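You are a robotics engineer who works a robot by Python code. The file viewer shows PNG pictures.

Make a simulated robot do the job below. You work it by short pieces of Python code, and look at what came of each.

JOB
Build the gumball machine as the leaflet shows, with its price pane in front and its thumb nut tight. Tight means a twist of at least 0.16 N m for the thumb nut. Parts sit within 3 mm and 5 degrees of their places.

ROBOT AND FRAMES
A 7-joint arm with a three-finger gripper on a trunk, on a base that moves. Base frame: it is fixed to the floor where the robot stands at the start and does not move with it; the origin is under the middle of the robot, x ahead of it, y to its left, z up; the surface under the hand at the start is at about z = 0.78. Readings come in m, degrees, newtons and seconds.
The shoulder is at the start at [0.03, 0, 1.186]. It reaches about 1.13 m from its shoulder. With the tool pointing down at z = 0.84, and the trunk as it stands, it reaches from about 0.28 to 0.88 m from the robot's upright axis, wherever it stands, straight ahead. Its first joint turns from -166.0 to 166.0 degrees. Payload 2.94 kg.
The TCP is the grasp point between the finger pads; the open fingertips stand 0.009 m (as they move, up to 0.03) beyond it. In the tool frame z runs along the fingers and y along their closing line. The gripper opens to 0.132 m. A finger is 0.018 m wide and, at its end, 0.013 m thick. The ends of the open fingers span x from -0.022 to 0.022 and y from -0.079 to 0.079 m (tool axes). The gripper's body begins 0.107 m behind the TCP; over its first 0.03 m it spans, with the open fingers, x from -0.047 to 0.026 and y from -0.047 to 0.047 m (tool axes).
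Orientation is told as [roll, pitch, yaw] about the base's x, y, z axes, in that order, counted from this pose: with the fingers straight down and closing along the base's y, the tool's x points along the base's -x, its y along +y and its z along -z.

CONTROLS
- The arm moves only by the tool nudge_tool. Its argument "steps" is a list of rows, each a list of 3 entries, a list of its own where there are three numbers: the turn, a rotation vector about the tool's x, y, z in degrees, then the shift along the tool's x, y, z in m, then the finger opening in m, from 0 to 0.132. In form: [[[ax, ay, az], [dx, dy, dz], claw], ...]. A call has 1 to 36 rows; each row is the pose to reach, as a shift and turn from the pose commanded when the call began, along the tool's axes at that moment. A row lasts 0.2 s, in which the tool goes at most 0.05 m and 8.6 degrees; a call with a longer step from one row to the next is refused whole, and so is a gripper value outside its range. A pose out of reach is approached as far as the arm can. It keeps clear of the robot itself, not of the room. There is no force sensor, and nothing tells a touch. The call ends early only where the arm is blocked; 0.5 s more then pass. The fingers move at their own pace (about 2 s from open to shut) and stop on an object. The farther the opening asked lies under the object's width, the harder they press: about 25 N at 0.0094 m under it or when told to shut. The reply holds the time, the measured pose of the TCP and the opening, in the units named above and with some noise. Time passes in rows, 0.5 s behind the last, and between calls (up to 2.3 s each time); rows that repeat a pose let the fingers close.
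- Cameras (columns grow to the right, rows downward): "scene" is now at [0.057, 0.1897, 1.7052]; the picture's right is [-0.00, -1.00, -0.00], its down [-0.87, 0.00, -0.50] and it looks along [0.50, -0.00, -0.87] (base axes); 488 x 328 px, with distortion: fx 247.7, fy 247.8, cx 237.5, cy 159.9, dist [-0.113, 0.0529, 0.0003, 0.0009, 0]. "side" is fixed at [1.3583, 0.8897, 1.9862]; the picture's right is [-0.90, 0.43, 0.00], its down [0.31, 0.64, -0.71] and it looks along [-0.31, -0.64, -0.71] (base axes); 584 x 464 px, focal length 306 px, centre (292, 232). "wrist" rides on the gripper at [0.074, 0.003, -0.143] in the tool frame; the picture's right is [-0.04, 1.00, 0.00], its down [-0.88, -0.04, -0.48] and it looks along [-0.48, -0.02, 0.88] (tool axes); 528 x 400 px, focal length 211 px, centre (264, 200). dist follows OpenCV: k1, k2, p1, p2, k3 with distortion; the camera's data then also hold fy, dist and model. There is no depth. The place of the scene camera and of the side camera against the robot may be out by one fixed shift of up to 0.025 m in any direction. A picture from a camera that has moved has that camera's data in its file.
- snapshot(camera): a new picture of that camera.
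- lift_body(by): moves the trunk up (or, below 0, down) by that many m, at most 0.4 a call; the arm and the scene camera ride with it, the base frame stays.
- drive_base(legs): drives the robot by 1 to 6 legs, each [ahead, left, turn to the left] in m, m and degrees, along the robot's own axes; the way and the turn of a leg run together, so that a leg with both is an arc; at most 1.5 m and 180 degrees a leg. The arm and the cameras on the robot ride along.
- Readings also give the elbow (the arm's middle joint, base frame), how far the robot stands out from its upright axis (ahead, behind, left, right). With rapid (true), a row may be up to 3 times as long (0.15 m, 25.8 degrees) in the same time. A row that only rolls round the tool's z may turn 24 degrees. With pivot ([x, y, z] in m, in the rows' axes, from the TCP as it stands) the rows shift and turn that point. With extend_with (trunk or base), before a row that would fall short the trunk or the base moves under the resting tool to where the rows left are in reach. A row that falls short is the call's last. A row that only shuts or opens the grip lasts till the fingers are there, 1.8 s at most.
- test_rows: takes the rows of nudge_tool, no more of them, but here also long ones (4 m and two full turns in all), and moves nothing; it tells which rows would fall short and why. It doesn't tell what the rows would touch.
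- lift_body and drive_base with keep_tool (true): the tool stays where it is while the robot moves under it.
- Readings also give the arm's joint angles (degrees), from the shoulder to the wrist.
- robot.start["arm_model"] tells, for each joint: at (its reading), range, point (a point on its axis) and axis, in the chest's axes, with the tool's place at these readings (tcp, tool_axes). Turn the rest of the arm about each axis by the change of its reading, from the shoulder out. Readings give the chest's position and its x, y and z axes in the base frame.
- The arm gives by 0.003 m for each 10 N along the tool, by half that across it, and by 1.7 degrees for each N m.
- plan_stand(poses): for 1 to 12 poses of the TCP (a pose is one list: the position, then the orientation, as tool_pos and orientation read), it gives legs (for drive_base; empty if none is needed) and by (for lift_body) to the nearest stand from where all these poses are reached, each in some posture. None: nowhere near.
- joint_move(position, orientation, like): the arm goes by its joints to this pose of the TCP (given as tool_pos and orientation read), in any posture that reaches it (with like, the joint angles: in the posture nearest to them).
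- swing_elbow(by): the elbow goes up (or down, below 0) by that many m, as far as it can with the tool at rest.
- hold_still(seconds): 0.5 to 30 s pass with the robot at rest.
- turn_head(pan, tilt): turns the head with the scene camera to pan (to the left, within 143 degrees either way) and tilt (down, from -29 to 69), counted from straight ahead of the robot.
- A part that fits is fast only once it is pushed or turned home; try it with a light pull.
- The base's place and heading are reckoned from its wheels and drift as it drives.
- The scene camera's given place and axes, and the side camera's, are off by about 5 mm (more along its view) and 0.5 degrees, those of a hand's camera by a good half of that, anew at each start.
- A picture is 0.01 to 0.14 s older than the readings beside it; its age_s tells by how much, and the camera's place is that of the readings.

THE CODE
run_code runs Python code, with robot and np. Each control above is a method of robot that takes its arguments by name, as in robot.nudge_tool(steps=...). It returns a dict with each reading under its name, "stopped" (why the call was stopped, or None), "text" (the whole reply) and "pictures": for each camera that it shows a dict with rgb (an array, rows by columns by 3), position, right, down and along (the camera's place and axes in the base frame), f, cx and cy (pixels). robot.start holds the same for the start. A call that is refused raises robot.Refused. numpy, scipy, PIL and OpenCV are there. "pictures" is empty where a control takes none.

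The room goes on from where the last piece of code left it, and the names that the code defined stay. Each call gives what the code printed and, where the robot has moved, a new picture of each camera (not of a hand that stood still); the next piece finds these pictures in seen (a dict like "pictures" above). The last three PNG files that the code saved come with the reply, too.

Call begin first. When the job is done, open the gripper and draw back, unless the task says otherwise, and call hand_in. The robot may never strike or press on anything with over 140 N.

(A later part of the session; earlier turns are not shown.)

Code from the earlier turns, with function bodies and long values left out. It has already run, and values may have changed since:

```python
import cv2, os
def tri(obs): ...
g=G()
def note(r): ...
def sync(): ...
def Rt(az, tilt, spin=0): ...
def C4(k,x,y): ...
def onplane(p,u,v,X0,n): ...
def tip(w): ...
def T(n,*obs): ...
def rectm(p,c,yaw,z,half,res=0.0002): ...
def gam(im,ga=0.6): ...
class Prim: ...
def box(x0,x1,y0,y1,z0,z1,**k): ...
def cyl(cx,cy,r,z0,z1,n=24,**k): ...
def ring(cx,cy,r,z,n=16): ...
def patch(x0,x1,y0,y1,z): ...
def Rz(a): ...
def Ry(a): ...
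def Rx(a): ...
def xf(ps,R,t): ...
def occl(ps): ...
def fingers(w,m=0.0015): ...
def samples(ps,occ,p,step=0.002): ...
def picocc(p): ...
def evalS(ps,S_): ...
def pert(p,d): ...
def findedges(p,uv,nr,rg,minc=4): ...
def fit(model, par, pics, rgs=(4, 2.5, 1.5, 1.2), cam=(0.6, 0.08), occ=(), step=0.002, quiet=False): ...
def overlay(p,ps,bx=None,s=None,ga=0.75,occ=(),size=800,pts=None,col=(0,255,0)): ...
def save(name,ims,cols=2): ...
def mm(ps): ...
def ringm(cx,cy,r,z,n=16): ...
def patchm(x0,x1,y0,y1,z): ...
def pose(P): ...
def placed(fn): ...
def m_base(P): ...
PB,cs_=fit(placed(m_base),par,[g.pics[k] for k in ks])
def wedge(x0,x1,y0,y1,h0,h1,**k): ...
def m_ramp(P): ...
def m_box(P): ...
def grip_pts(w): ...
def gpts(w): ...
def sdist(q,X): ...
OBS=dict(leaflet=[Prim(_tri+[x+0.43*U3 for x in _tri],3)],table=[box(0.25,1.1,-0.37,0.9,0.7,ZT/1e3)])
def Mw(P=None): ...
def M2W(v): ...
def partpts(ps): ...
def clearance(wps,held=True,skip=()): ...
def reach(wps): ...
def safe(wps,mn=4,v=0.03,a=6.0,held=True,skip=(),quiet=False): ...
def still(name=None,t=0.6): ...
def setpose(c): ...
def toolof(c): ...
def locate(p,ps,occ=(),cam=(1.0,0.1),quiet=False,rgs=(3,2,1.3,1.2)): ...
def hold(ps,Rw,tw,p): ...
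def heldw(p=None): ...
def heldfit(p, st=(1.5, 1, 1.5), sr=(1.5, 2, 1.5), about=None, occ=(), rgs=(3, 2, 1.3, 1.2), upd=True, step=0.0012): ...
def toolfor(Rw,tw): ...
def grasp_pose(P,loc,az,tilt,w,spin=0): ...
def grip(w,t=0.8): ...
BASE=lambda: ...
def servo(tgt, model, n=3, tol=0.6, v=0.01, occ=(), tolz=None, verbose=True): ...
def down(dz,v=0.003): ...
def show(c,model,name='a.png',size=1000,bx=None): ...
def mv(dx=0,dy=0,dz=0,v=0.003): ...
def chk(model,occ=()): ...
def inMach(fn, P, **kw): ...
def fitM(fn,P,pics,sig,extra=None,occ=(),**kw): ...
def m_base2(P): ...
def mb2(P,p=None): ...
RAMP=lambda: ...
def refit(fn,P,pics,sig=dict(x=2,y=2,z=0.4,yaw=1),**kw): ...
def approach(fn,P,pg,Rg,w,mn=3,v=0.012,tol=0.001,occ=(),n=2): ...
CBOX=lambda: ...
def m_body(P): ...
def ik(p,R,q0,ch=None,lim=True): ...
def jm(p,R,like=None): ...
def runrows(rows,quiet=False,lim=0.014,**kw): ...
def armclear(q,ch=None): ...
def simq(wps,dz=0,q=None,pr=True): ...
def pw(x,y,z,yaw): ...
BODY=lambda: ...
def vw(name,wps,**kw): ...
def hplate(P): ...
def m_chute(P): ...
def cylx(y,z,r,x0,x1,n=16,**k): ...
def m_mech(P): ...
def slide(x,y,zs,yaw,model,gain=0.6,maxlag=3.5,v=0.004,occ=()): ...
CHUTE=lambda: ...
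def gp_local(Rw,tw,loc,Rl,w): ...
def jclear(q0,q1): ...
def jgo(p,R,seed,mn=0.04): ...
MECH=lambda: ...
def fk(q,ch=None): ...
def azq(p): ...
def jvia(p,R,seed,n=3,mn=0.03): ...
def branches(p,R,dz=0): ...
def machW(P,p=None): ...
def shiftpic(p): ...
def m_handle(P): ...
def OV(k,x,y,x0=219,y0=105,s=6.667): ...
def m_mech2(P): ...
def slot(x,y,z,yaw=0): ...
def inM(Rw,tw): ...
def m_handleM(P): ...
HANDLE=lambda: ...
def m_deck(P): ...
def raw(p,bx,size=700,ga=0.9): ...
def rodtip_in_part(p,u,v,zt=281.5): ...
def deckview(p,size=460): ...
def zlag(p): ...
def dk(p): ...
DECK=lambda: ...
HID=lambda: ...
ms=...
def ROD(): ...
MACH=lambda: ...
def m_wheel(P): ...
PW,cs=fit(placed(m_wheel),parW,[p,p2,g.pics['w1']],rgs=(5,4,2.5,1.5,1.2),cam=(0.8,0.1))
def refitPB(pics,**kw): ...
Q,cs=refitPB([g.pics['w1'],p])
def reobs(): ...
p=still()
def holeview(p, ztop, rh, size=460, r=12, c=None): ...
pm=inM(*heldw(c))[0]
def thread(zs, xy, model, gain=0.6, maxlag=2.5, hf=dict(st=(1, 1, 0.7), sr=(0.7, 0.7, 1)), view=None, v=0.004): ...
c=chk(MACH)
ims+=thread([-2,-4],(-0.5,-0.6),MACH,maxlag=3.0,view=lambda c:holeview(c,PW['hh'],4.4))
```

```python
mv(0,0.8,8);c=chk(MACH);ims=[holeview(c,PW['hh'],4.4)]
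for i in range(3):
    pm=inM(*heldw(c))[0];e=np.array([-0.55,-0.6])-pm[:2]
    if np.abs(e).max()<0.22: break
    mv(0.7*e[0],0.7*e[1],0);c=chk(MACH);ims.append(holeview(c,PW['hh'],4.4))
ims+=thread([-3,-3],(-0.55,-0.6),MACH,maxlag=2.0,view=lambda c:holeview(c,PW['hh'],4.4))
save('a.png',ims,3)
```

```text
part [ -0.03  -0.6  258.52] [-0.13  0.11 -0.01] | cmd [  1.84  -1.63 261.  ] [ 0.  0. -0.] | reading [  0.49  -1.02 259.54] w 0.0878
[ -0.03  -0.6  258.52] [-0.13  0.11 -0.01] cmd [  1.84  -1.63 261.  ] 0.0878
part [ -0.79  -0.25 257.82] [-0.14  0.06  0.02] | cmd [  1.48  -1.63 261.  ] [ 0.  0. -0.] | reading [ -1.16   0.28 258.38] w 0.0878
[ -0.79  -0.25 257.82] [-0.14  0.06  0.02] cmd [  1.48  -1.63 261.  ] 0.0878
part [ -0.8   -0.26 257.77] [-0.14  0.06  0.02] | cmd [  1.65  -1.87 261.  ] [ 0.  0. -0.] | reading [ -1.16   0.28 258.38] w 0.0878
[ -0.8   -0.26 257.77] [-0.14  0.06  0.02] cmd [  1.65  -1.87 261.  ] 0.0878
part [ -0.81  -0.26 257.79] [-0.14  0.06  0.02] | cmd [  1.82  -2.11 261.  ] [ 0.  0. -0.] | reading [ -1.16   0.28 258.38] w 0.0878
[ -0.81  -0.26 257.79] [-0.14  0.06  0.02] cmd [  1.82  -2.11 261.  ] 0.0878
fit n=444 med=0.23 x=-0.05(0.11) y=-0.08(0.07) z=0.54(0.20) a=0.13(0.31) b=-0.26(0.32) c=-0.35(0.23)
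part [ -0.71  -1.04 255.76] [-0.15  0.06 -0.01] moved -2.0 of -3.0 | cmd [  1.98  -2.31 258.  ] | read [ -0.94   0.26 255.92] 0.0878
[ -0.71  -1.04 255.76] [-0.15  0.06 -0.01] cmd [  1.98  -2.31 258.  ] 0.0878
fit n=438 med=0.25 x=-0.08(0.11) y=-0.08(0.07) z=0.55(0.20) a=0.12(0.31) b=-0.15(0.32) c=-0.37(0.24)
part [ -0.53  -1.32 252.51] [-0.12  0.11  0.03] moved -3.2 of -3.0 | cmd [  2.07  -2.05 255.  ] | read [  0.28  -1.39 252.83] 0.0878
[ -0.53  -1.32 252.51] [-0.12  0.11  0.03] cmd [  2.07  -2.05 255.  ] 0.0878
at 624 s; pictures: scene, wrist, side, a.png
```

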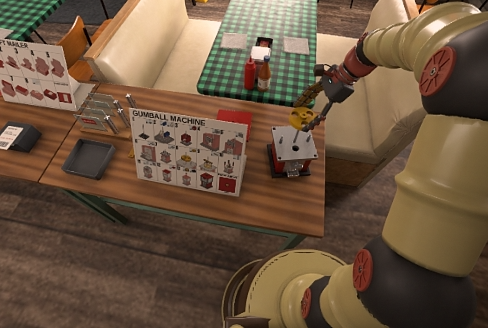

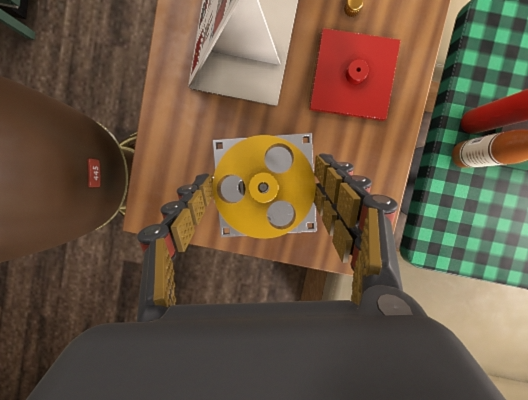

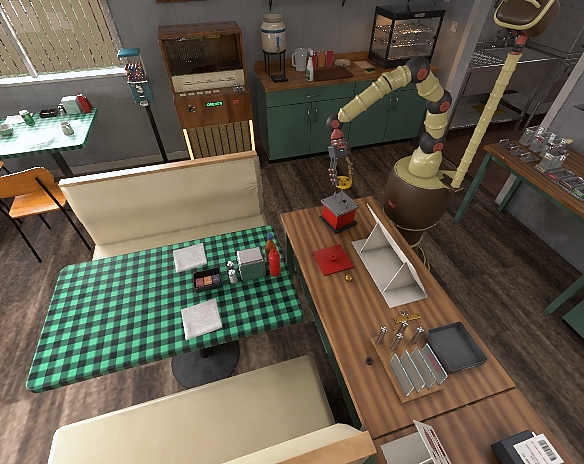

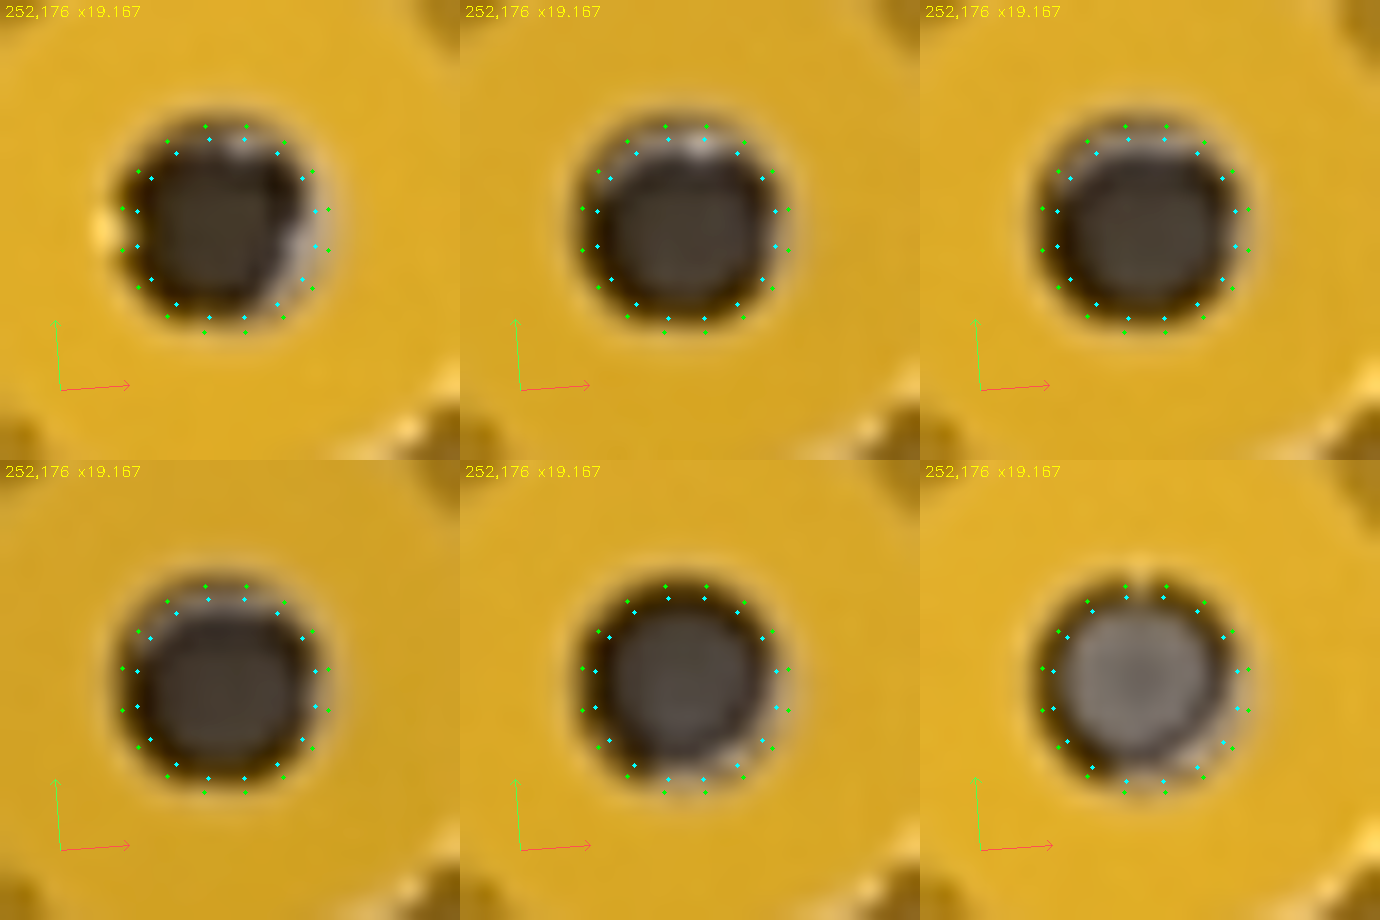

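```python
mv(-0.1,0.2,0);print(clearance([slot(0,0,126.6,0)],held=False))
thread([-8,-12,-14,-14,-14,-14],(-0.6,-0.7),MACH,gain=0.3,maxlag=1.5,v=0.006)
show(g.c,MACH,bx=(264,190,100),size=800)
```

```text
{'rod': np.float64(17.0), 'body': np.float64(16.8), 'deck': np.float64(2.2)}
fit n=443 med=0.23 x=-0.19(0.11) y=-0.02(0.07) z=0.67(0.19) a=0.34(0.31) b=-0.08(0.32) c=-0.27(0.24)
part [ -0.8   -0.35 244.48] [-0.14  0.1   0.04] moved -8.0 of -8.0 | cmd [  1.95  -1.66 247.  ] | read [ -0.54   0.14 244.98] 0.0878
fit n=442 med=0.21 x=-0.23(0.10) y=-0.06(0.07) z=0.83(0.19) a=0.11(0.30) b=-0.22(0.32) c=-0.33(0.23)
part [ -0.26  -0.88 233.16] [-0.09  0.09 -0.02] moved -11.3 of -12.0 | cmd [  2.01  -1.77 235.  ] | read [  0.03  -0.97 233.9 ] 0.0878
fit n=443 med=0.19 x=-0.24(0.10) y=-0.08(0.07) z=0.86(0.18) a=0.09(0.31) b=-0.15(0.32) c=-0.38(0.24)
part [ -1.05  -0.29 218.06] [-0.13  0.08  0.  ] moved -15.1 of -14.0 | cmd [  1.91  -1.71 221.  ] | read [ -0.25   0.09 218.42] 0.0878
fit n=437 med=0.20 x=-0.25(0.10) y=-0.04(0.07) z=0.83(0.19) a=0.30(0.32) b=-0.20(0.33) c=-0.31(0.24)
part [ -0.13  -0.46 205.48] [-0.15  0.19  0.05] moved -12.6 of -14.0 | cmd [  2.05  -1.84 207.  ] | read [  0.06   0.05 205.6 ] 0.0878
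fit n=434 med=0.19 x=-0.22(0.10) y=-0.05(0.07) z=0.75(0.19) a=0.21(0.32) b=-0.20(0.33) c=-0.31(0.24)
part [ -0.08  -0.61 190.92] [-0.13  0.2   0.03] moved -14.6 of -14.0 | cmd [  1.91  -1.91 193.  ] | read [  0.63  -0.53 190.46] 0.0878
fit n=432 med=0.22 x=-0.19(0.10) y=-0.02(0.07) z=0.73(0.19) a=0.21(0.32) b=-0.20(0.33) c=-0.25(0.24)
part [ -0.08  -0.57 178.35] [-0.16  0.19  0.03] moved -12.6 of -14.0 | cmd [  1.75  -1.94 179.  ] | read [  0.38   0.62 178.8 ] 0.0878
at 634 s; pictures: scene, wrist, side, a.png
```

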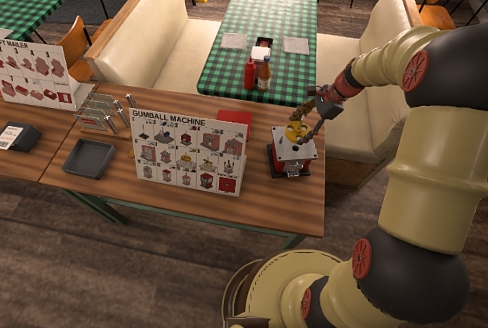

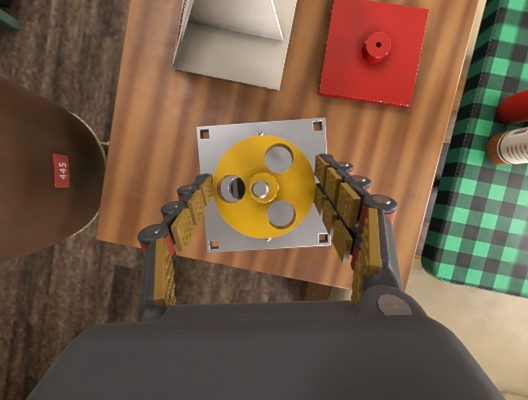

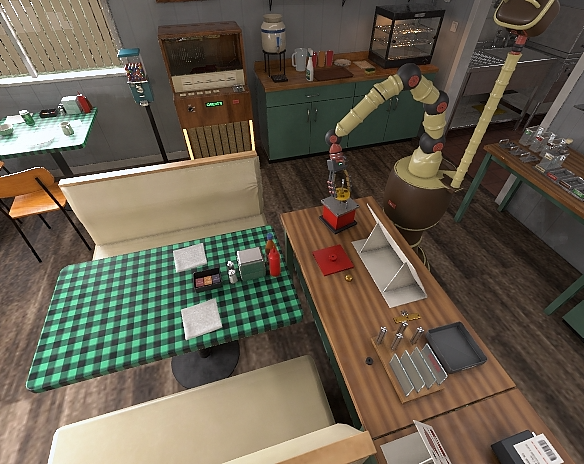

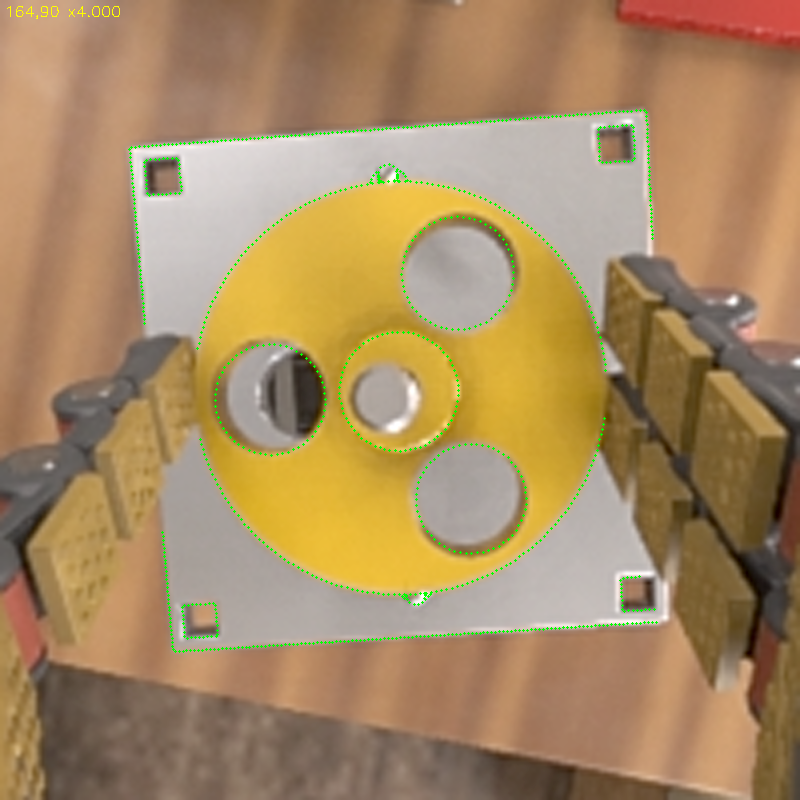

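```python
thread([-12,-10,-8,-10,-6],(-0.4,-0.6),MACH,gain=0.3,maxlag=1.8,v=0.005)
z=inM(*heldw(g.c))[0][2]
if z<135: thread([-(z-128.3),-2.0],(-0.4,-0.6),MACH,gain=0.2,maxlag=2.5,v=0.003)
show(g.c,MACH,bx=(264,190,100),size=800)
```

```text
fit n=440 med=0.21 x=-0.17(0.11) y=-0.02(0.07) z=0.68(0.19) a=0.18(0.32) b=-0.29(0.34) c=-0.26(0.23)
part [ -0.78  -0.16 165.79] [-0.14  0.03 -0.02] moved -12.6 of -12.0 | cmd [  1.65  -1.95 167.  ] | read [ -0.27   1.23 165.48] 0.0878
fit n=432 med=0.19 x=-0.16(0.10) y=-0.05(0.07) z=0.55(0.19) a=0.02(0.32) b=-0.12(0.33) c=-0.24(0.24)
part [ -0.94  -0.36 156.32] [-0.09  0.16  0.03] moved -9.5 of -10.0 | cmd [  1.77  -2.08 157.  ] | read [ -0.8   -0.18 156.62] 0.0878
fit n=439 med=0.24 x=-0.16(0.11) y=-0.03(0.08) z=0.59(0.19) a=-0.06(0.34) b=-0.30(0.34) c=-0.01(0.25)
part [ -0.39  -0.27 147.88] [-0.11  0.16  0.  ] moved -8.4 of -8.0 | cmd [  1.93  -2.15 149.  ] | read [  0.25   0.68 147.78] 0.0878
fit n=436 med=0.27 x=0.04(0.11) y=0.00(0.09) z=0.10(0.19) a=-0.35(0.37) b=-0.08(0.35) c=0.91(0.27)
part [ -0.41  -1.38 137.53] [-0.08  0.12  0.03] moved -10.3 of -10.0 | cmd [  1.93  -2.25 139.  ] | read [  0.25  -0.72 137.15] 0.0878
fit n=439 med=0.24 x=0.07(0.11) y=0.03(0.08) z=-0.02(0.19) a=-0.30(0.35) b=0.15(0.36) c=1.07(0.27)
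part [ -0.58  -1.5  131.14] [-0.1   0.18  0.03] moved -6.4 of -6.0 | cmd [  1.93  -2.01 133.  ] | read [  0.09  -0.55 130.82] 0.0878
fit n=429 med=0.25 x=0.07(0.11) y=0.03(0.09) z=-0.03(0.19) a=-0.20(0.37) b=0.17(0.36) c=0.77(0.27)
part [ -0.44  -1.39 128.3 ] [-0.15  0.14  0.03] moved -2.8 of -2.8 | cmd [  1.97  -1.83 130.16] | read [ -0.05  -0.26 128.23] 0.0878
fit n=429 med=0.25 x=0.05(0.11) y=0.02(0.09) z=-0.01(0.19) a=-0.25(0.37) b=0.15(0.36) c=0.69(0.27)
part [ -0.29  -1.28 126.58] [-0.24  0.17  0.05] moved -1.7 of -2.0 | cmd [  1.97  -1.68 128.16] | read [  0.01  -0.95 125.09] 0.0878
at 644 s; pictures: scene, wrist, side, a.png
```

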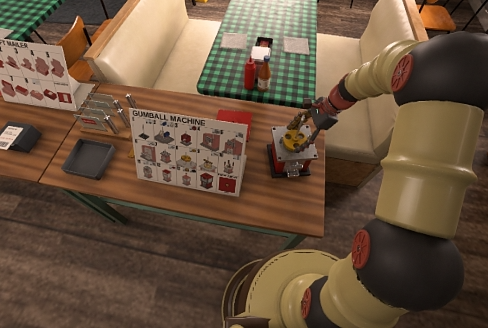

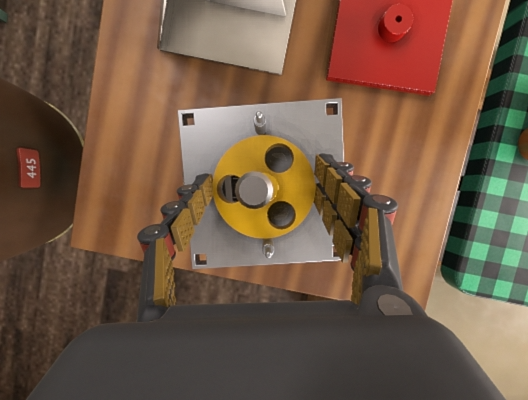

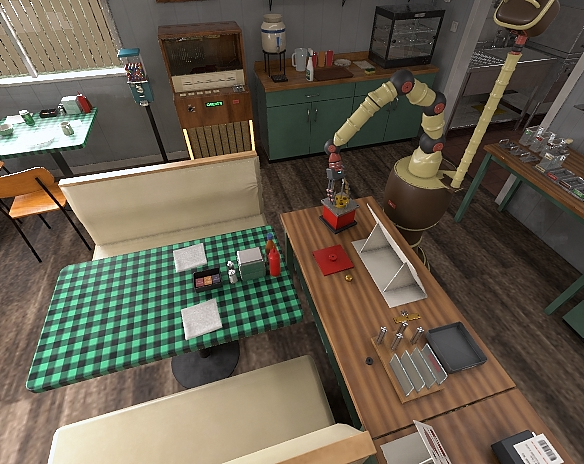

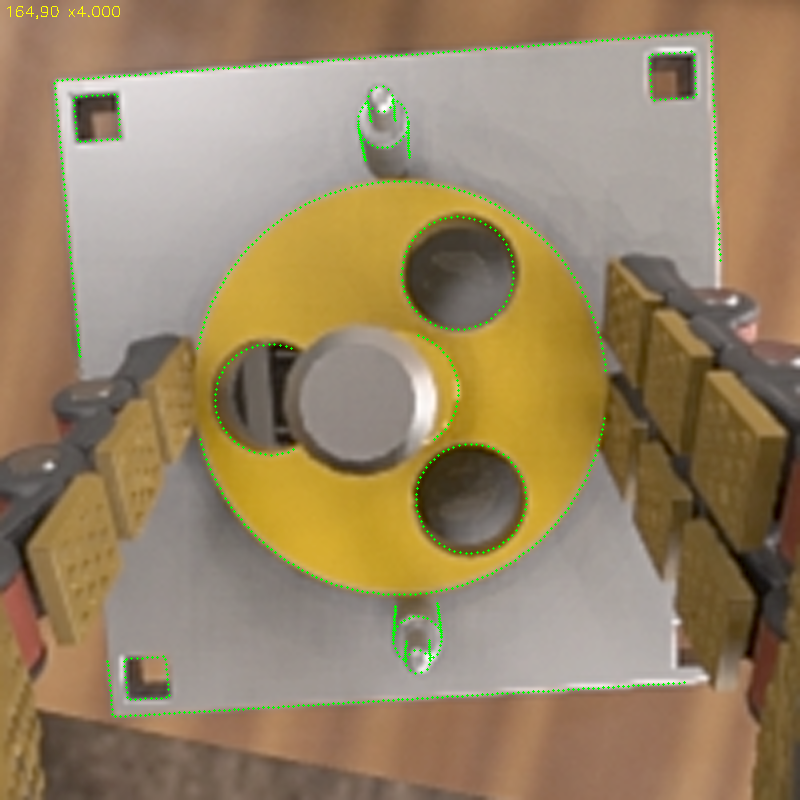

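```python
thread([-1.5],(-0.4,-1.0),MACH,gain=0.0,maxlag=9)
mv(0,0,1.3);grip(0.104,0.4);g.held=None;g.Rpart=np.eye(3)
KW=dict(PW,x=0,y=0,z=126.6,yaw=0,rx=0,ry=0)
WHEEL=lambda: inMach(m_wheel,KW)(KW)
OBS['wheel']=WHEEL()[:2]
setpose(g.c)
safe([(g.pc-g.Rc[:,2]*0.01+[0,0,0.03],g.Rc),(g.pc-g.Rc[:,2]*0.06+[0,0,0.06],g.Rc)],v=0.012,mn=0.3)
p=still('w5')
KW,cs,ms=fitM(m_wheel,KW,[p],dict(x=1,y=1,z=1,yaw=3),extra=MACH,cam=(1.0,0.1))
save('a.png',[overlay(cs[0],ms,size=900)])
```

```text
fit n=439 med=0.24 x=0.18(0.11) y=0.03(0.09) z=-0.02(0.19) a=-0.29(0.36) b=-0.18(0.36) c=0.87(0.26)
part [ -0.09  -0.3  125.81] [-0.17  0.2   0.07] moved -0.8 of -1.5 | cmd [  1.97  -1.68 126.66] | read [  1.23  -0.6  125.36] 0.0878
Traceback (most recent call last):
  File "code128", line 2, in <module>
    mv(0,0,1.3);grip(0.104,0.4);g.held=None;g.Rpart=np.eye(3)
                ~~~~^^^^^^^^^^^
  File "code27", line 3, in grip
    go(w=w,quiet=True);note(robot.hold_still(seconds=t));print('width',g.last['width'])
                            ~~~~~~~~~~~~~~~~^^^^^^^^^^^
Refused: 0.4 is not a number from 0.5 to 30
at 647 s; pictures: scene, wrist, side
```

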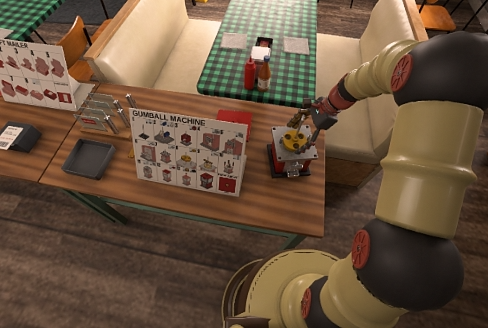

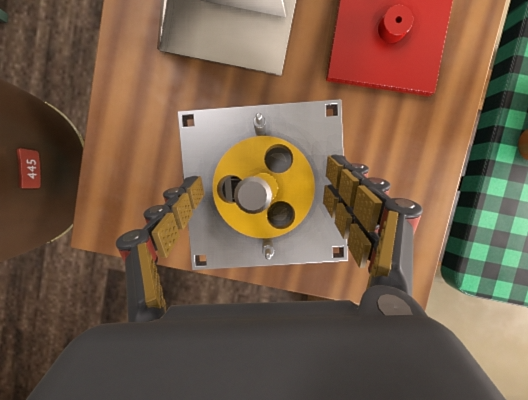

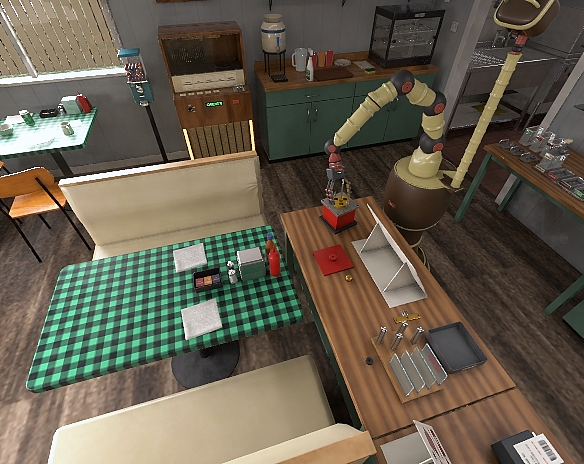

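```python
g.held=None;g.Rpart=np.eye(3)
KW=dict(PW,x=0,y=0,z=126.6,yaw=0,rx=0,ry=0)
WHEEL=lambda: inMach(m_wheel,KW)(KW)
OBS['wheel']=WHEEL()[:2]
safe([(g.pc-g.Rc[:,2]*0.01+[0,0,0.03],g.Rc),(g.pc-g.Rc[:,2]*0.06+[0,0,0.06],g.Rc)],v=0.012,mn=0.3)
p=still('w5')
KW,cs,ms=fitM(m_wheel,KW,[p],dict(x=1,y=1,z=1,yaw=3),extra=MACH,cam=(1.0,0.1))
save('a.png',[overlay(cs[0],ms,size=900)])
```

```text
clear {'rod': np.float64(22.5), 'deck': np.float64(17.1), 'wheel': np.float64(6.3)} every row is in reach
 pos [ 0.5744 -0.1829  1.0693] ori [0.4, 24.8, -85.4] w 0.1039 err mm [-3.6  1.9 -1.6] deg [-0.1  0.  -0. ] q [16.6, 11.8, 26.0, 88.9, 26.2, 64.1, 56.1] stopped: None
fit n=978 med=0.18 x=-0.39(0.12) y=-0.03(0.14) z=125.20(0.55) yaw=-1.33(0.34)
at 650 s; pictures: scene, wrist, side, a.png
```

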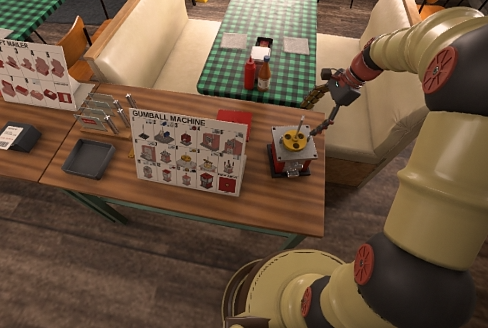

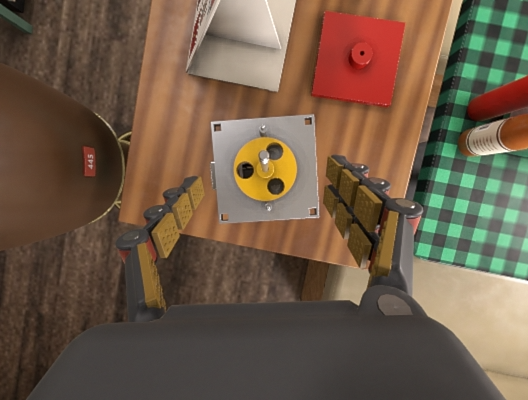

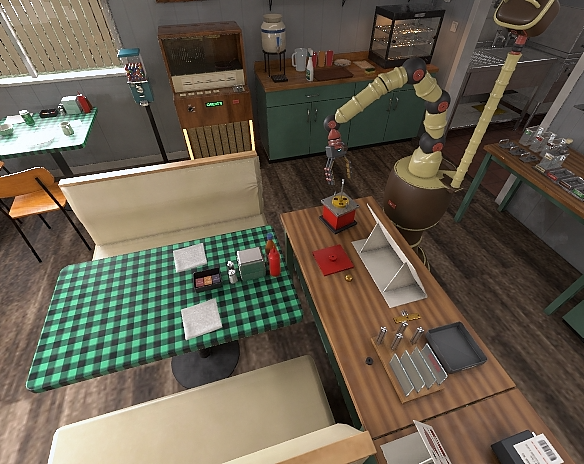

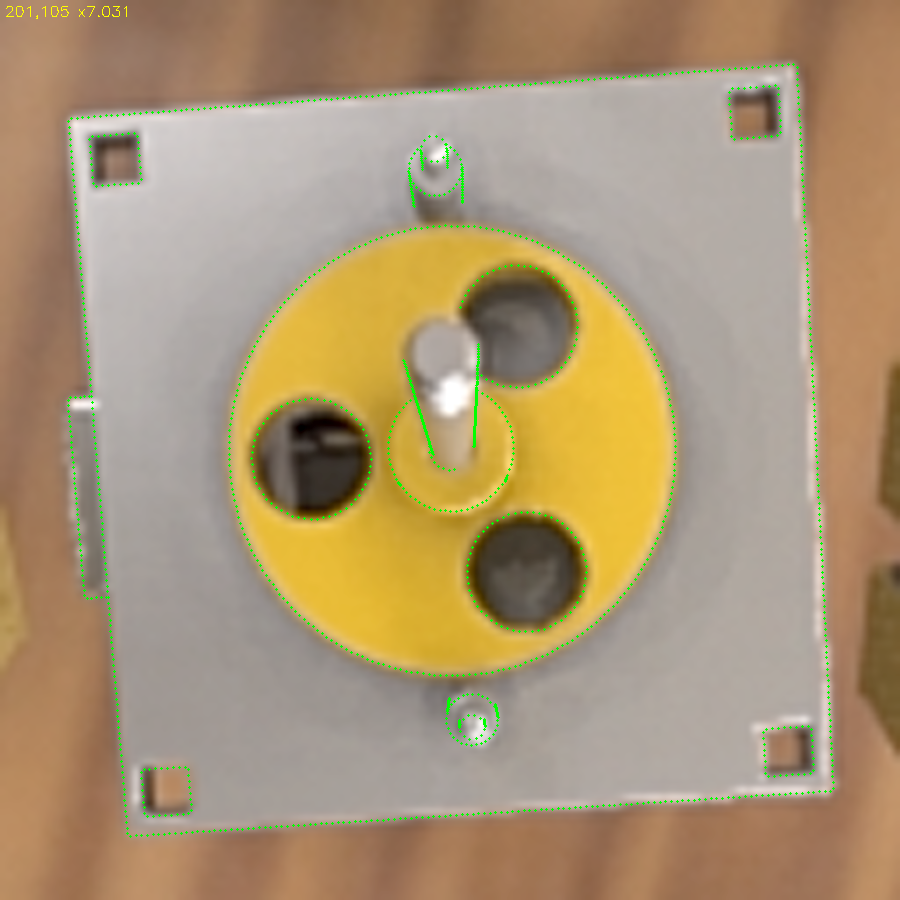

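```python
KW.update(z=126.6,R=44.2)
MACH=lambda: BASE()+BODY()+CHUTE()+MECH()+HANDLE()+DECK()+WHEEL()
safe([(M2W((0,-60,340)),g.Rc),(M2W((-50,-40,350)),Rt(45,25,180))],mn=15)
r=robot.drive_base(legs=[[0.085,0.49,0]],keep_tool=True);note(r);print(r['text'][:600]);sync()
p=still('w6');Q,cs=refitPB([p])
save('a.png',[overlay(cs[0],machW(Q),size=900)])
```

```text
clear {} every row is in reach
 pos [ 0.5263 -0.1983  1.1447] ori [0.2, 24.9, -134.9] w 0.1039 err mm [-1.9  1.1  0.5] deg [-0.2 -0.1  0. ] q [19.2, -8.6, 25.3, 107.0, 30.2, 48.2, 98.2] stopped: None
time: 663.7
tool_pos: [0.5194, -0.2055, 1.1425]
orientation: [0.0, 25.0, -135.5]
width: 0.1039
joint angles: [62.6, 31.5, 13.9, 62.5, 24.3, 80.2, 67.5]
elbow: [0.2402, 0.0794, 1.4791]
trunk travel left (down, up): [-0.224, 0.316]
robot x, y, heading: [0.07, 0.3471, 0.7]
stands out: [0.509, 0.301, 0.27, 0.695]
chest position: [0.0739, 0.343, 1.1585]
chest axes: [[0.9999, 0.0104, -0.0032], [-0.0104, 0.9999, 0.004], [0.0033, -0.004, 1.0]]
head pan, tilt: [0.0, 60.0]
fit n=1059 med=0.17 x=572.23(0.73) y=-154.15(0.73) z=794.82(0.50) yaw=5.90(0.11)
shift [np.float64(-1.69), np.float64(0.37), np.float64(0.62), np.float64(0.12)]
at 664 s; pictures: scene, wrist, side, a.png
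```

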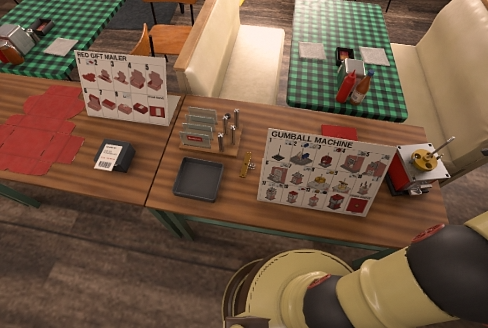

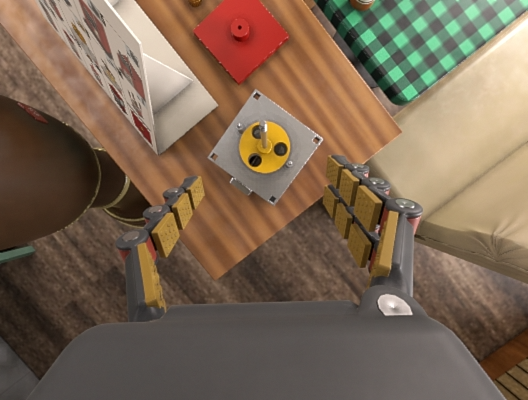

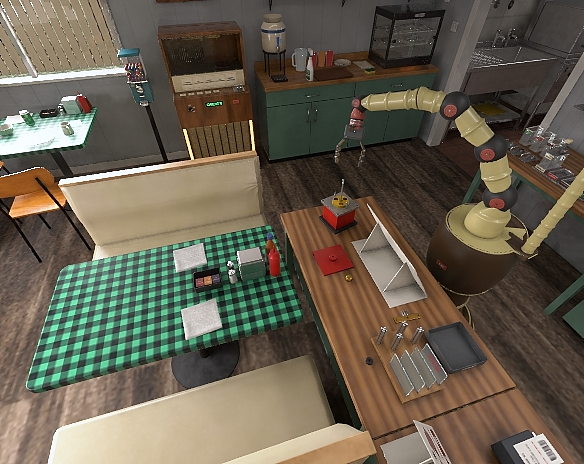

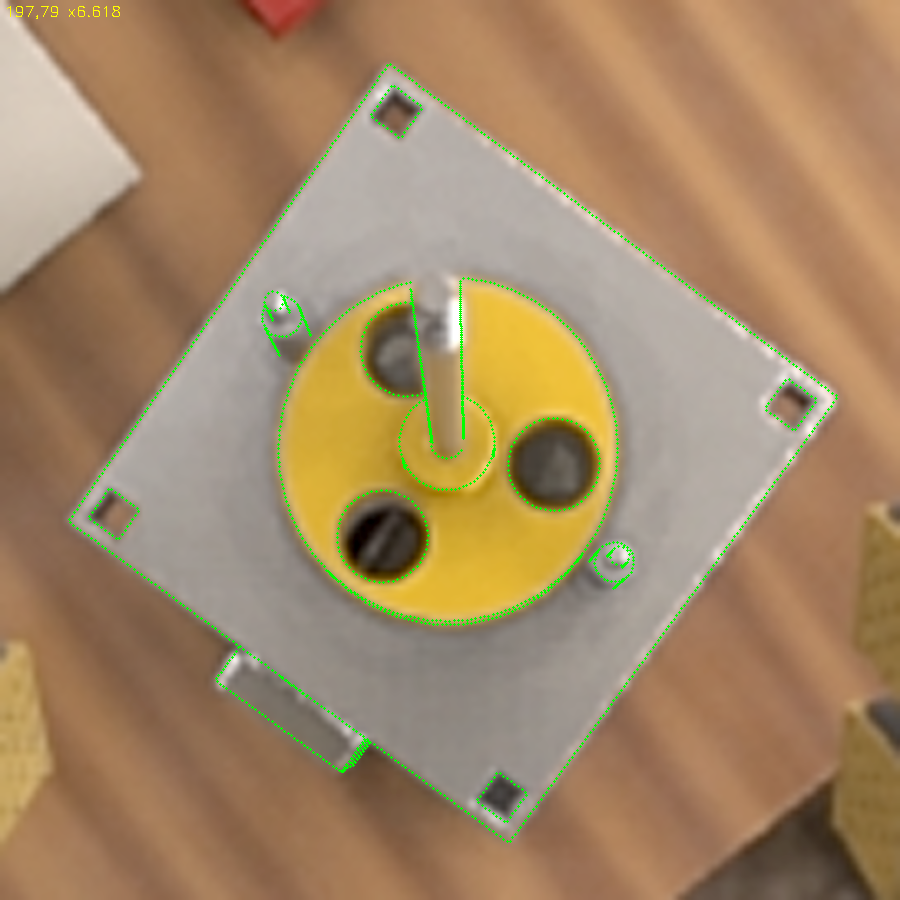

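```python
PB.update(x=Q['x'],y=Q['y'],yaw=Q['yaw']-0.05,z=794.2);reobs();OBS['wheel']=WHEEL()[:2]
print(OBS['leaflet'][0].V.round(3),len(OBS['leaflet']))
OBS['rack0']=[box(0.66,0.87,0.52,0.80,0.78,0.96)]
wps=[(np.array([0.66,0.1,1.17]),Rt(60,25,180),0.132),(np.array([0.72,0.47,1.10]),Rt(77,25,180))]
simq(wps);p=vw('t0',wps,mn=25)
wps=[(np.array([0.74,0.44,0.97]),Rt(77,50,180))];simq(wps);p=vw('t1',wps,mn=25)
wps=[(np.array([0.74,0.46,1.06]),Rt(77,35,180)),(np.array([0.76,0.62,1.03]),Rt(77,25,180))];simq(wps);p=vw('t2',wps,mn=25)
save('a.png',[cv2.resize(g.pics[k]['rgb'][:300],None,fx=2.2,fy=2.2,interpolation=cv2.INTER_CUBIC) for k in('t0','t1','t2')],1)
```

```text
[[0.469 0.469 0.78 ]
 [0.62  0.445 1.044]
 [0.668 0.437 0.78 ]
 [0.399 0.045 0.78 ]
 [0.55  0.02  1.045]
 [0.598 0.012 0.78 ]] 1
[35.  7. 35. 69. 26. 73. 77.] [329. 135.  -0.]
[-1.  8. 35. 76. 29. 57. 89.] [391. 114.  -0.]
{'leaflet': np.float64(23.8)}
Traceback (most recent call last):
  File "code131", line 5, in <module>
    simq(wps);p=vw('t0',wps,mn=25)
                ~~^^^^^^^^^^^^^^^^
  File "code52", line 7, in vw
    safe(wps,quiet=True,**kw);p=still(name);print(name,p['q']);return p
    ~~~~^^^^^^^^^^^^^^^^^^^^^
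  File "code26", line 50, in safe
    if (c and min(c.values())<mn) or 'every row' not in t: print(c);raise RuntimeError('not safe')
                                                                    ^^^^^^^^^^^^^^^^^^^^^^^^^^^^^^
RuntimeError: not safe
at 664 s; pictures: scene, wrist, side
```

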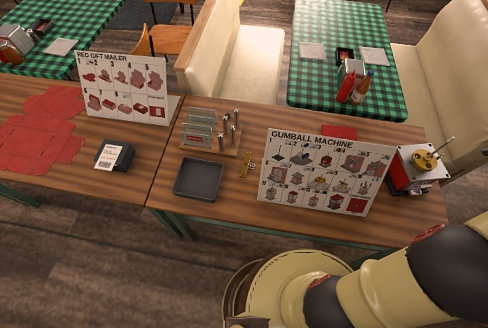

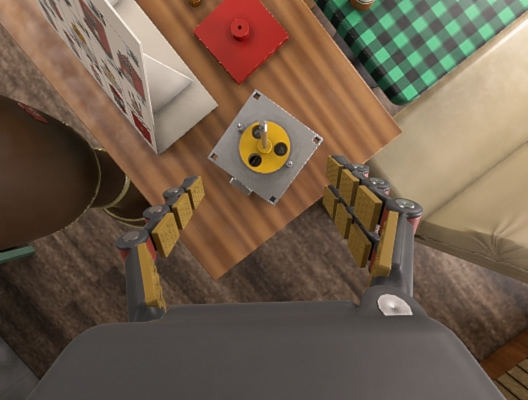

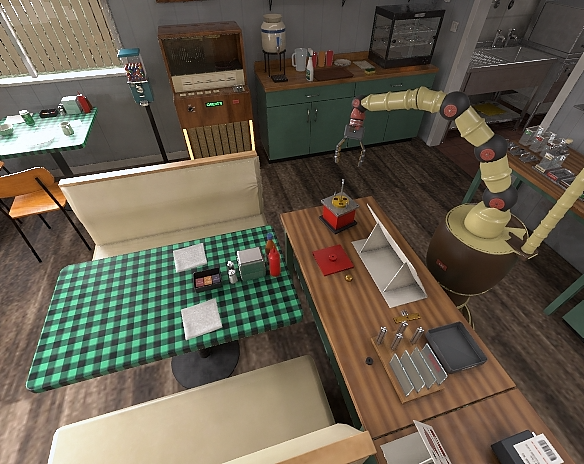

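```python
wps=[(np.array([0.68,0.1,1.18]),Rt(60,25,180),0.132),(np.array([0.74,0.47,1.17]),Rt(77,25,180)),(np.array([0.74,0.49,1.08]),Rt(77,25,180))]
simq(wps);p=vw('t0',wps,mn=25)
wps=[(np.array([0.77,0.45,1.0]),Rt(77,40,180)),(np.array([0.77,0.44,0.93]),Rt(77,55,180))];simq(wps);p=vw('t1',wps,mn=25)
wps=[(np.array([0.77,0.46,1.06]),Rt(77,35,180)),(np.array([0.77,0.64,1.03]),Rt(77,25,180))];simq(wps);p=vw('t2',wps,mn=25)
save('a.png',[cv2.resize(g.pics[k]['rgb'][:300],None,fx=2.2,fy=2.2,interpolation=cv2.INTER_CUBIC) for k in('t0','t1','t2')],1)
```

```text
[34. 10. 34. 65. 26. 75. 79.] [333. 135.  -0.]
[-1.  8. 34. 68. 27. 66. 94.] [409. 134.  -0.]
[-3. 11. 38. 72. 29. 56. 90.] [603. 111.  -0.]
t0 [-2.4, 16.7, 23.5, 83.0, 30.5, 53.4, 88.2]
[ 7. 24. 34. 75. 51. 55. 64.] [482.  84.  -0.]
[12. 33. 38. 72. 68. 62. 44.] [406.  55.  -0.]
t1 [11.6, 33.0, 35.4, 74.5, 68.5, 61.3, 43.0]
[ 4. 20. 31. 75. 43. 57. 75.] [440.  71.  -0.]
[-15.  23.  32.  66.  29.  49. 101.] [579.  95.  -0.]
t2 [-15.3, 27.3, 21.7, 75.3, 30.3, 46.7, 99.6]
at 678 s; pictures: scene, wrist, side, a.png
```

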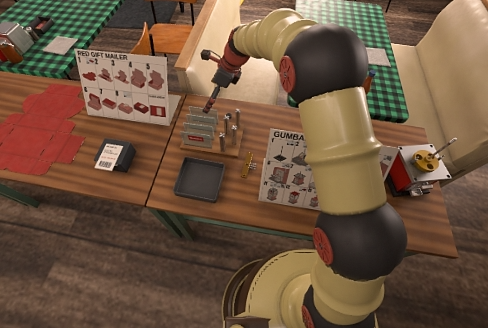

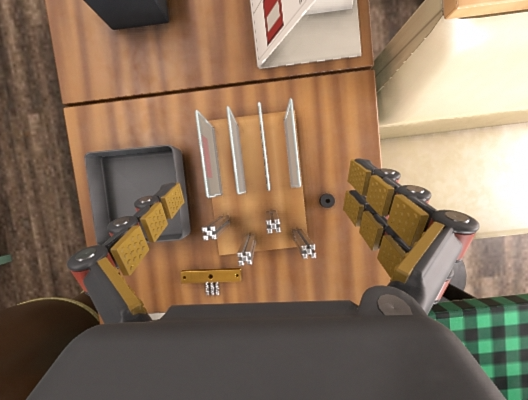

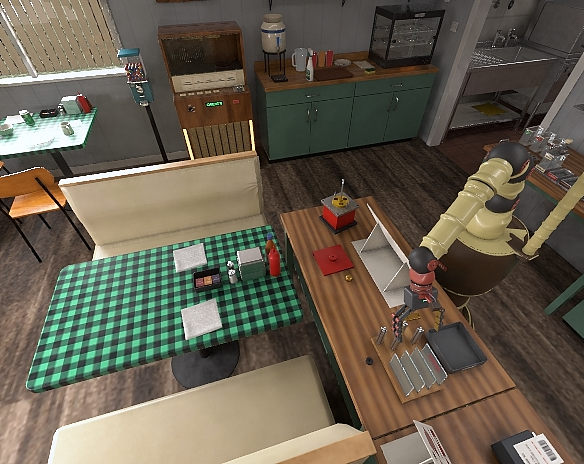

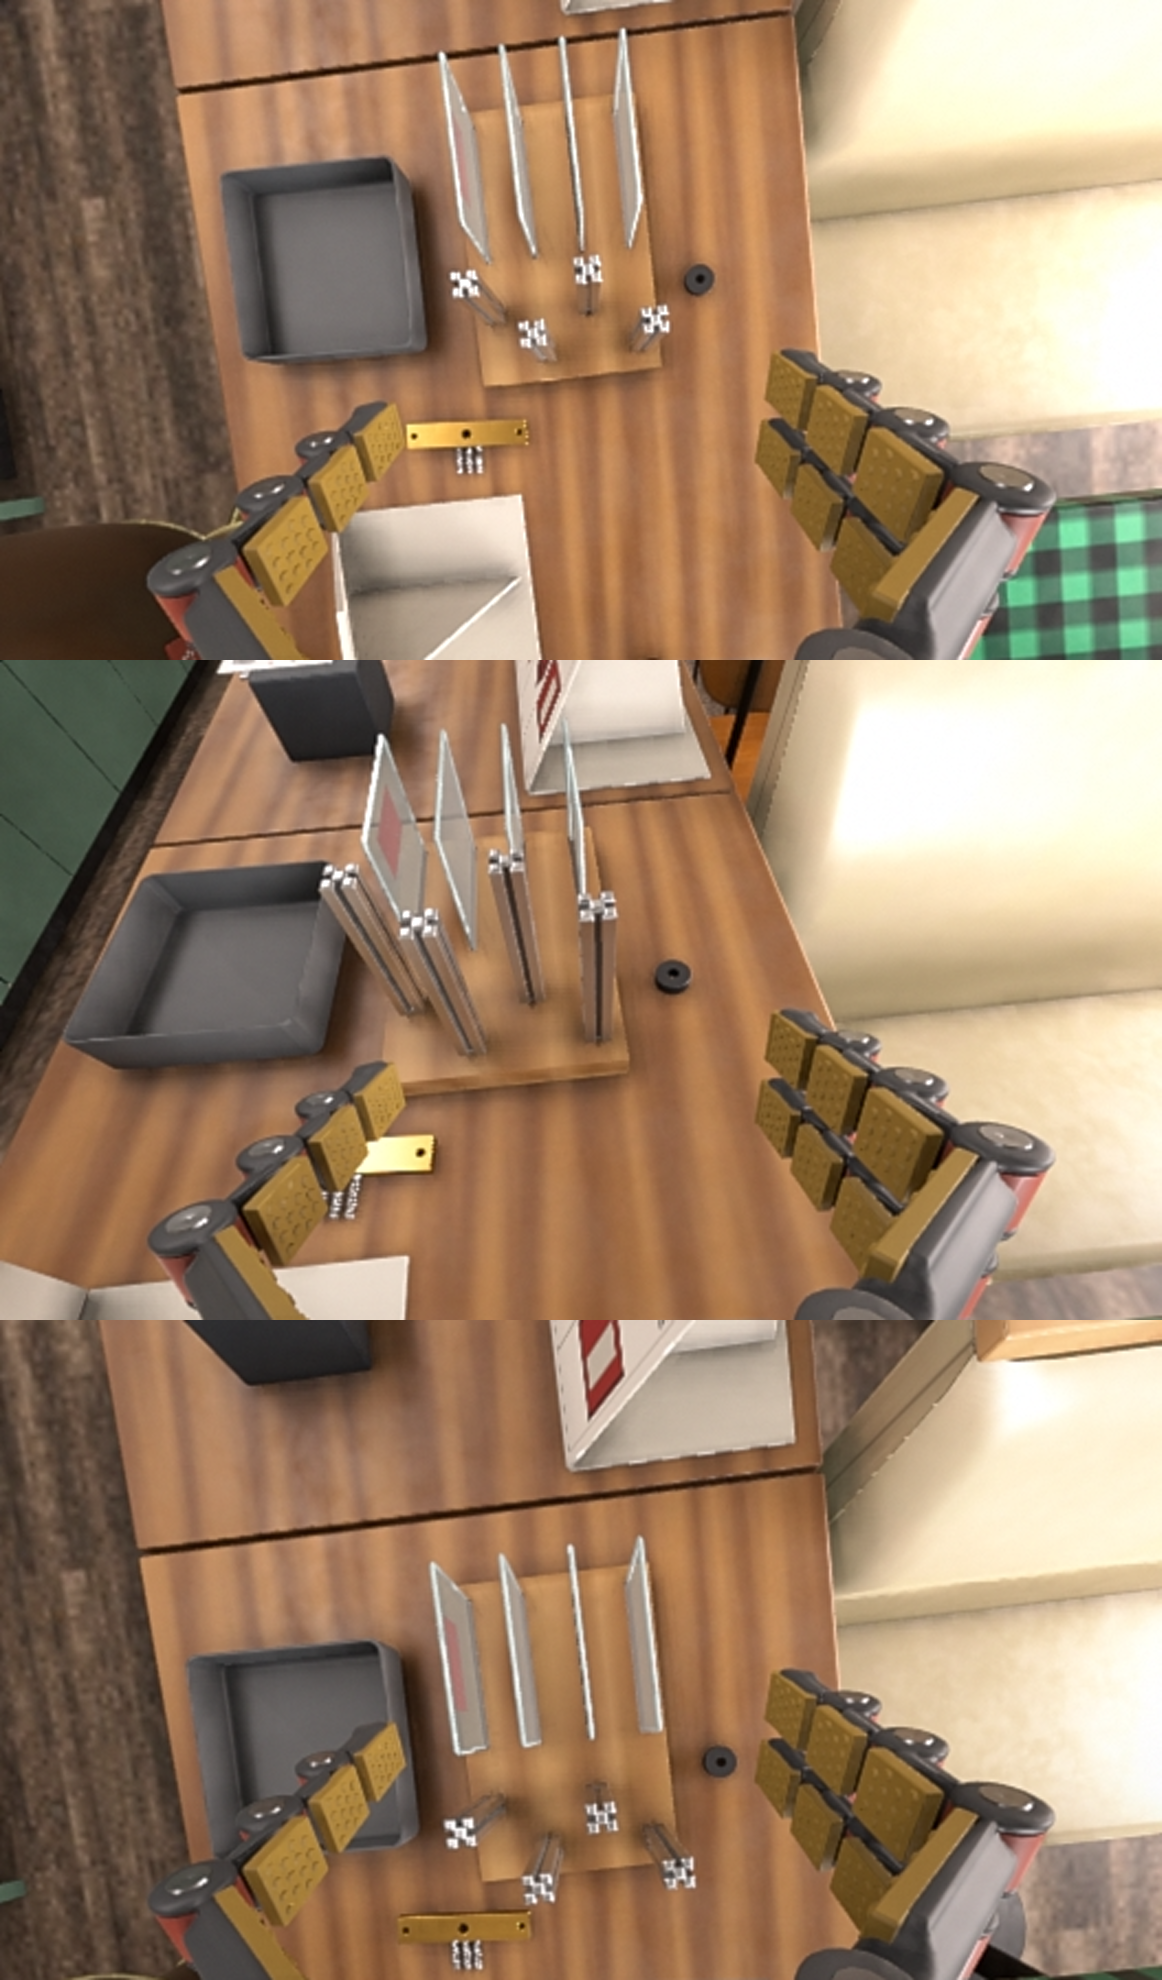

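```python
def T3(name,**kw):
    r=tri([(g.pics[k],u/2.2,v/2.2) for k,(u,v) in kw.items()]);print(name,r);return r[0] if isinstance(r,tuple) else r
pA=T3('A',t0=(465,283),t1=(340,217),t2=(460,512));pB=T3('B',t0=(533,333),t1=(419,261),t2=(538,567));pC=T3('C',t0=(588,270),t1=(506,201),t2=(602,497));pD=T3('D',t0=(655,320),t1=(598,246),t2=(679,553))
F1=T3('P1',t0=(442,53),t1=(381,75),t2=(433,243));F2=T3('P2',t0=(501,45),t1=(443,71),t2=(502,235));F3=T3('P3',t0=(562,38),t1=(506,65),t2=(570,226));F4=T3('P4',t0=(623,30),t1=(567,61),t2=(640,218))
N1=T3('N1',t0=(461,222),t1=(365,192),t2=(457,432))
T3('rack near right',t0=(661,366),t1=(627,400),t2=(676,545));T3('rack near left',t0=(484,385),t2=(482,562));T3('rack far left',t0=(473,111),t2=(468,263))
for n,a,b in(('barL',(414,436),(406,611)),('barC',(466,433),(463,608)),('barR',(519,431),(521,606))): T3(n,t0=a,t2=b)
T3('barR',t0=(519,431),t1=(420,492),t2=(521,606));T3('washer',t0=(700,279),t1=(674,313),t2=(720,441))
T3('postD foot',t0=(643,345),t1=(598,380),t2=(653,510))
```

```text
A (array([0.6845, 0.6067, 0.9087]), [[-0.3, 0.2], [0.2, -0.2], [0.2, -0.1]])
B (array([0.7218, 0.5605, 0.9096]), [[-0.3, -0.2], [0.0, 0.2], [0.3, 0.1]])
C (array([0.7712, 0.5922, 0.9088]), [[-0.1, -0.1], [0.2, 0.0], [-0.0, 0.1]])
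D (array([0.808 , 0.5459, 0.9088]), [[0.1, -0.1], [-0.4, 0.1], [0.2, 0.0]])
P1 (array([0.7114, 0.7725, 0.894 ]), [[-0.2, -0.1], [0.4, 0.0], [-0.2, 0.2]])
P2 (array([0.7543, 0.7662, 0.8928]), [[0.2, 0.2], [0.0, -0.1], [-0.2, -0.1]])
P3 (array([0.798 , 0.7596, 0.8924]), [[0.2, -0.2], [-0.7, 0.2], [0.7, -0.0]])
P4 (array([0.8417, 0.753 , 0.8912]), [[0.2, 0.1], [-0.8, 0.1], [0.6, -0.3]])
N1 (array([0.6908, 0.656 , 0.8884]), [[0.2, 0.9], [-0.0, -0.5], [-0.2, -0.6]])
rack near right (array([0.8201, 0.5173, 0.8048]), [[-0.6, 1.0], [-0.1, -0.7], [0.7, -0.7]])
rack near left (array([0.6569, 0.546 , 0.8063]), [[-0.2, -0.0], [0.2, -0.0]])
rack far left (array([0.7154, 0.7878, 0.8038]), [[-0.3, -0.0], [0.3, 0.0]])
barL (array([0.5748, 0.518 , 0.7929]), [[0.0, 0.0], [-0.0, 0.0]])
barC (array([0.6247, 0.5074, 0.7933]), [[-0.1, -0.0], [0.1, -0.0]])
barR (array([0.675 , 0.4957, 0.7935]), [[-0.2, 0.0], [0.2, -0.0]])
barR (array([0.6742, 0.495 , 0.7905]), [[-0.2, 0.4], [0.2, -0.3], [0.1, -0.2]])
washer (array([0.8808, 0.5895, 0.79  ]), [[-0.1, 0.0], [-0.4, 0.1], [0.4, -0.0]])
postD foot (array([0.81  , 0.5456, 0.7899]), [[-1.5, -0.4], [1.2, 0.1], [0.7, 0.4]])
at 678 s; pictures: none, as the robot has not moved
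```

```python
def m_post(P,peg=False):
    a=P['a'];gw=P['gw'];gd=P['gd'];L=P['L'];ps=[]
    for sx in(-1,1):
        for sy in(-1,1):
            x=sorted([sx*gw,sx*a]);y=sorted([sy*gw,sy*a]);ps.append(box(*x,*y,-L,0))
    ps.append(box(-(a-gd),a-gd,-(a-gd),a-gd,-L,-0.01))
    if peg: ps.append(box(-P['pw'],P['pw'],-P['pw'],P['pw'],-L-P['pl'],-L))
    return ps
def m_pane(P): return [box(-P['t']/2,P['t']/2,-P['b'],P['b'],-P['H'],0)]
def m_rack(P): return [box(-P['a'],P['a'],-P['b'],P['b'],-P['H'],0)]
def rackscene(P,p=None):
    ps=placed(m_rack)(dict(x=P['rx_'],y=P['ry_'],z=P['rz'],yaw=P['yaw'],a=P['ra'],b=P['rb'],H=P['rz']-781.3))
    for i in range(4):
        ps+=placed(m_post)(dict(x=P['x%d'%i],y=P['y%d'%i],z=P['z'],yaw=P['yaw'],a=P['a'],gw=P['gw'],gd=P['gd'],L=P['z']-P['rz']))
        ps+=placed(m_pane)(dict(x=P['u%d'%i],y=P['v%d'%i],z=P['pz'],yaw=P['yaw'],t=P['t'],b=P['b'],H=P['pz']-P['rz']))
    return ps
par=dict(rx_=(759,5),ry_=(654,5),rz=(803,3),yaw=(-9,1),ra=(83,3),rb=(125,4),z=(909,2),a=(8.5,1),gw=(2.2,.5),gd=(4,.7),pz=(893,3),t=(3.5,.7),b=(59,2))
for i,(q,f_) in enumerate(zip((pA,pB,pC,pD),(F1,F2,F3,F4))):
    par['x%d'%i]=(q[0]*1e3,2);par['y%d'%i]=(q[1]*1e3,2);par['u%d'%i]=(f_[0]*1e3-9.5,2);par['v%d'%i]=(f_[1]*1e3-58,3)
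pics=[g.pics[k] for k in('t0','t1','t2')]
RS,cs=fit(rackscene,par,pics,rgs=(4,2.5,1.5,1.2),cam=(0.7,0.08),step=0.003)
save('a.png',[overlay(c,rackscene(RS),size=1000) for c in cs[1:]],1)
```

```text
fit n=6203 med=0.21 rx_=758.67(0.42) ry_=655.30(0.48) rz=799.92(0.47) yaw=-8.95(0.06) ra=84.92(0.18) rb=124.91(0.23) z=908.68(0.38) a=8.76(0.04) gw=1.99(0.05) gd=4.68(0.21) pz=894.08(0.45) t=2.92(0.07) b=60.80(0.18) x0=684.17(0.40) y0=606.43(0.44) u0=702.06(0.42) v0=714.24(0.55) x1=721.04(0.38) y1=559.42(0.43) u1=745.23(0.40) v1=706.71(0.54) x2=770.81(0.38) y2=592.43(0.45) u2=788.82(0.41) v2=702.04(0.70) x3=808.06(0.39) y3=546.13(0.42) u3=831.57(0.41) v3=692.68(0.53)
at 678 s; pictures: a.png
```

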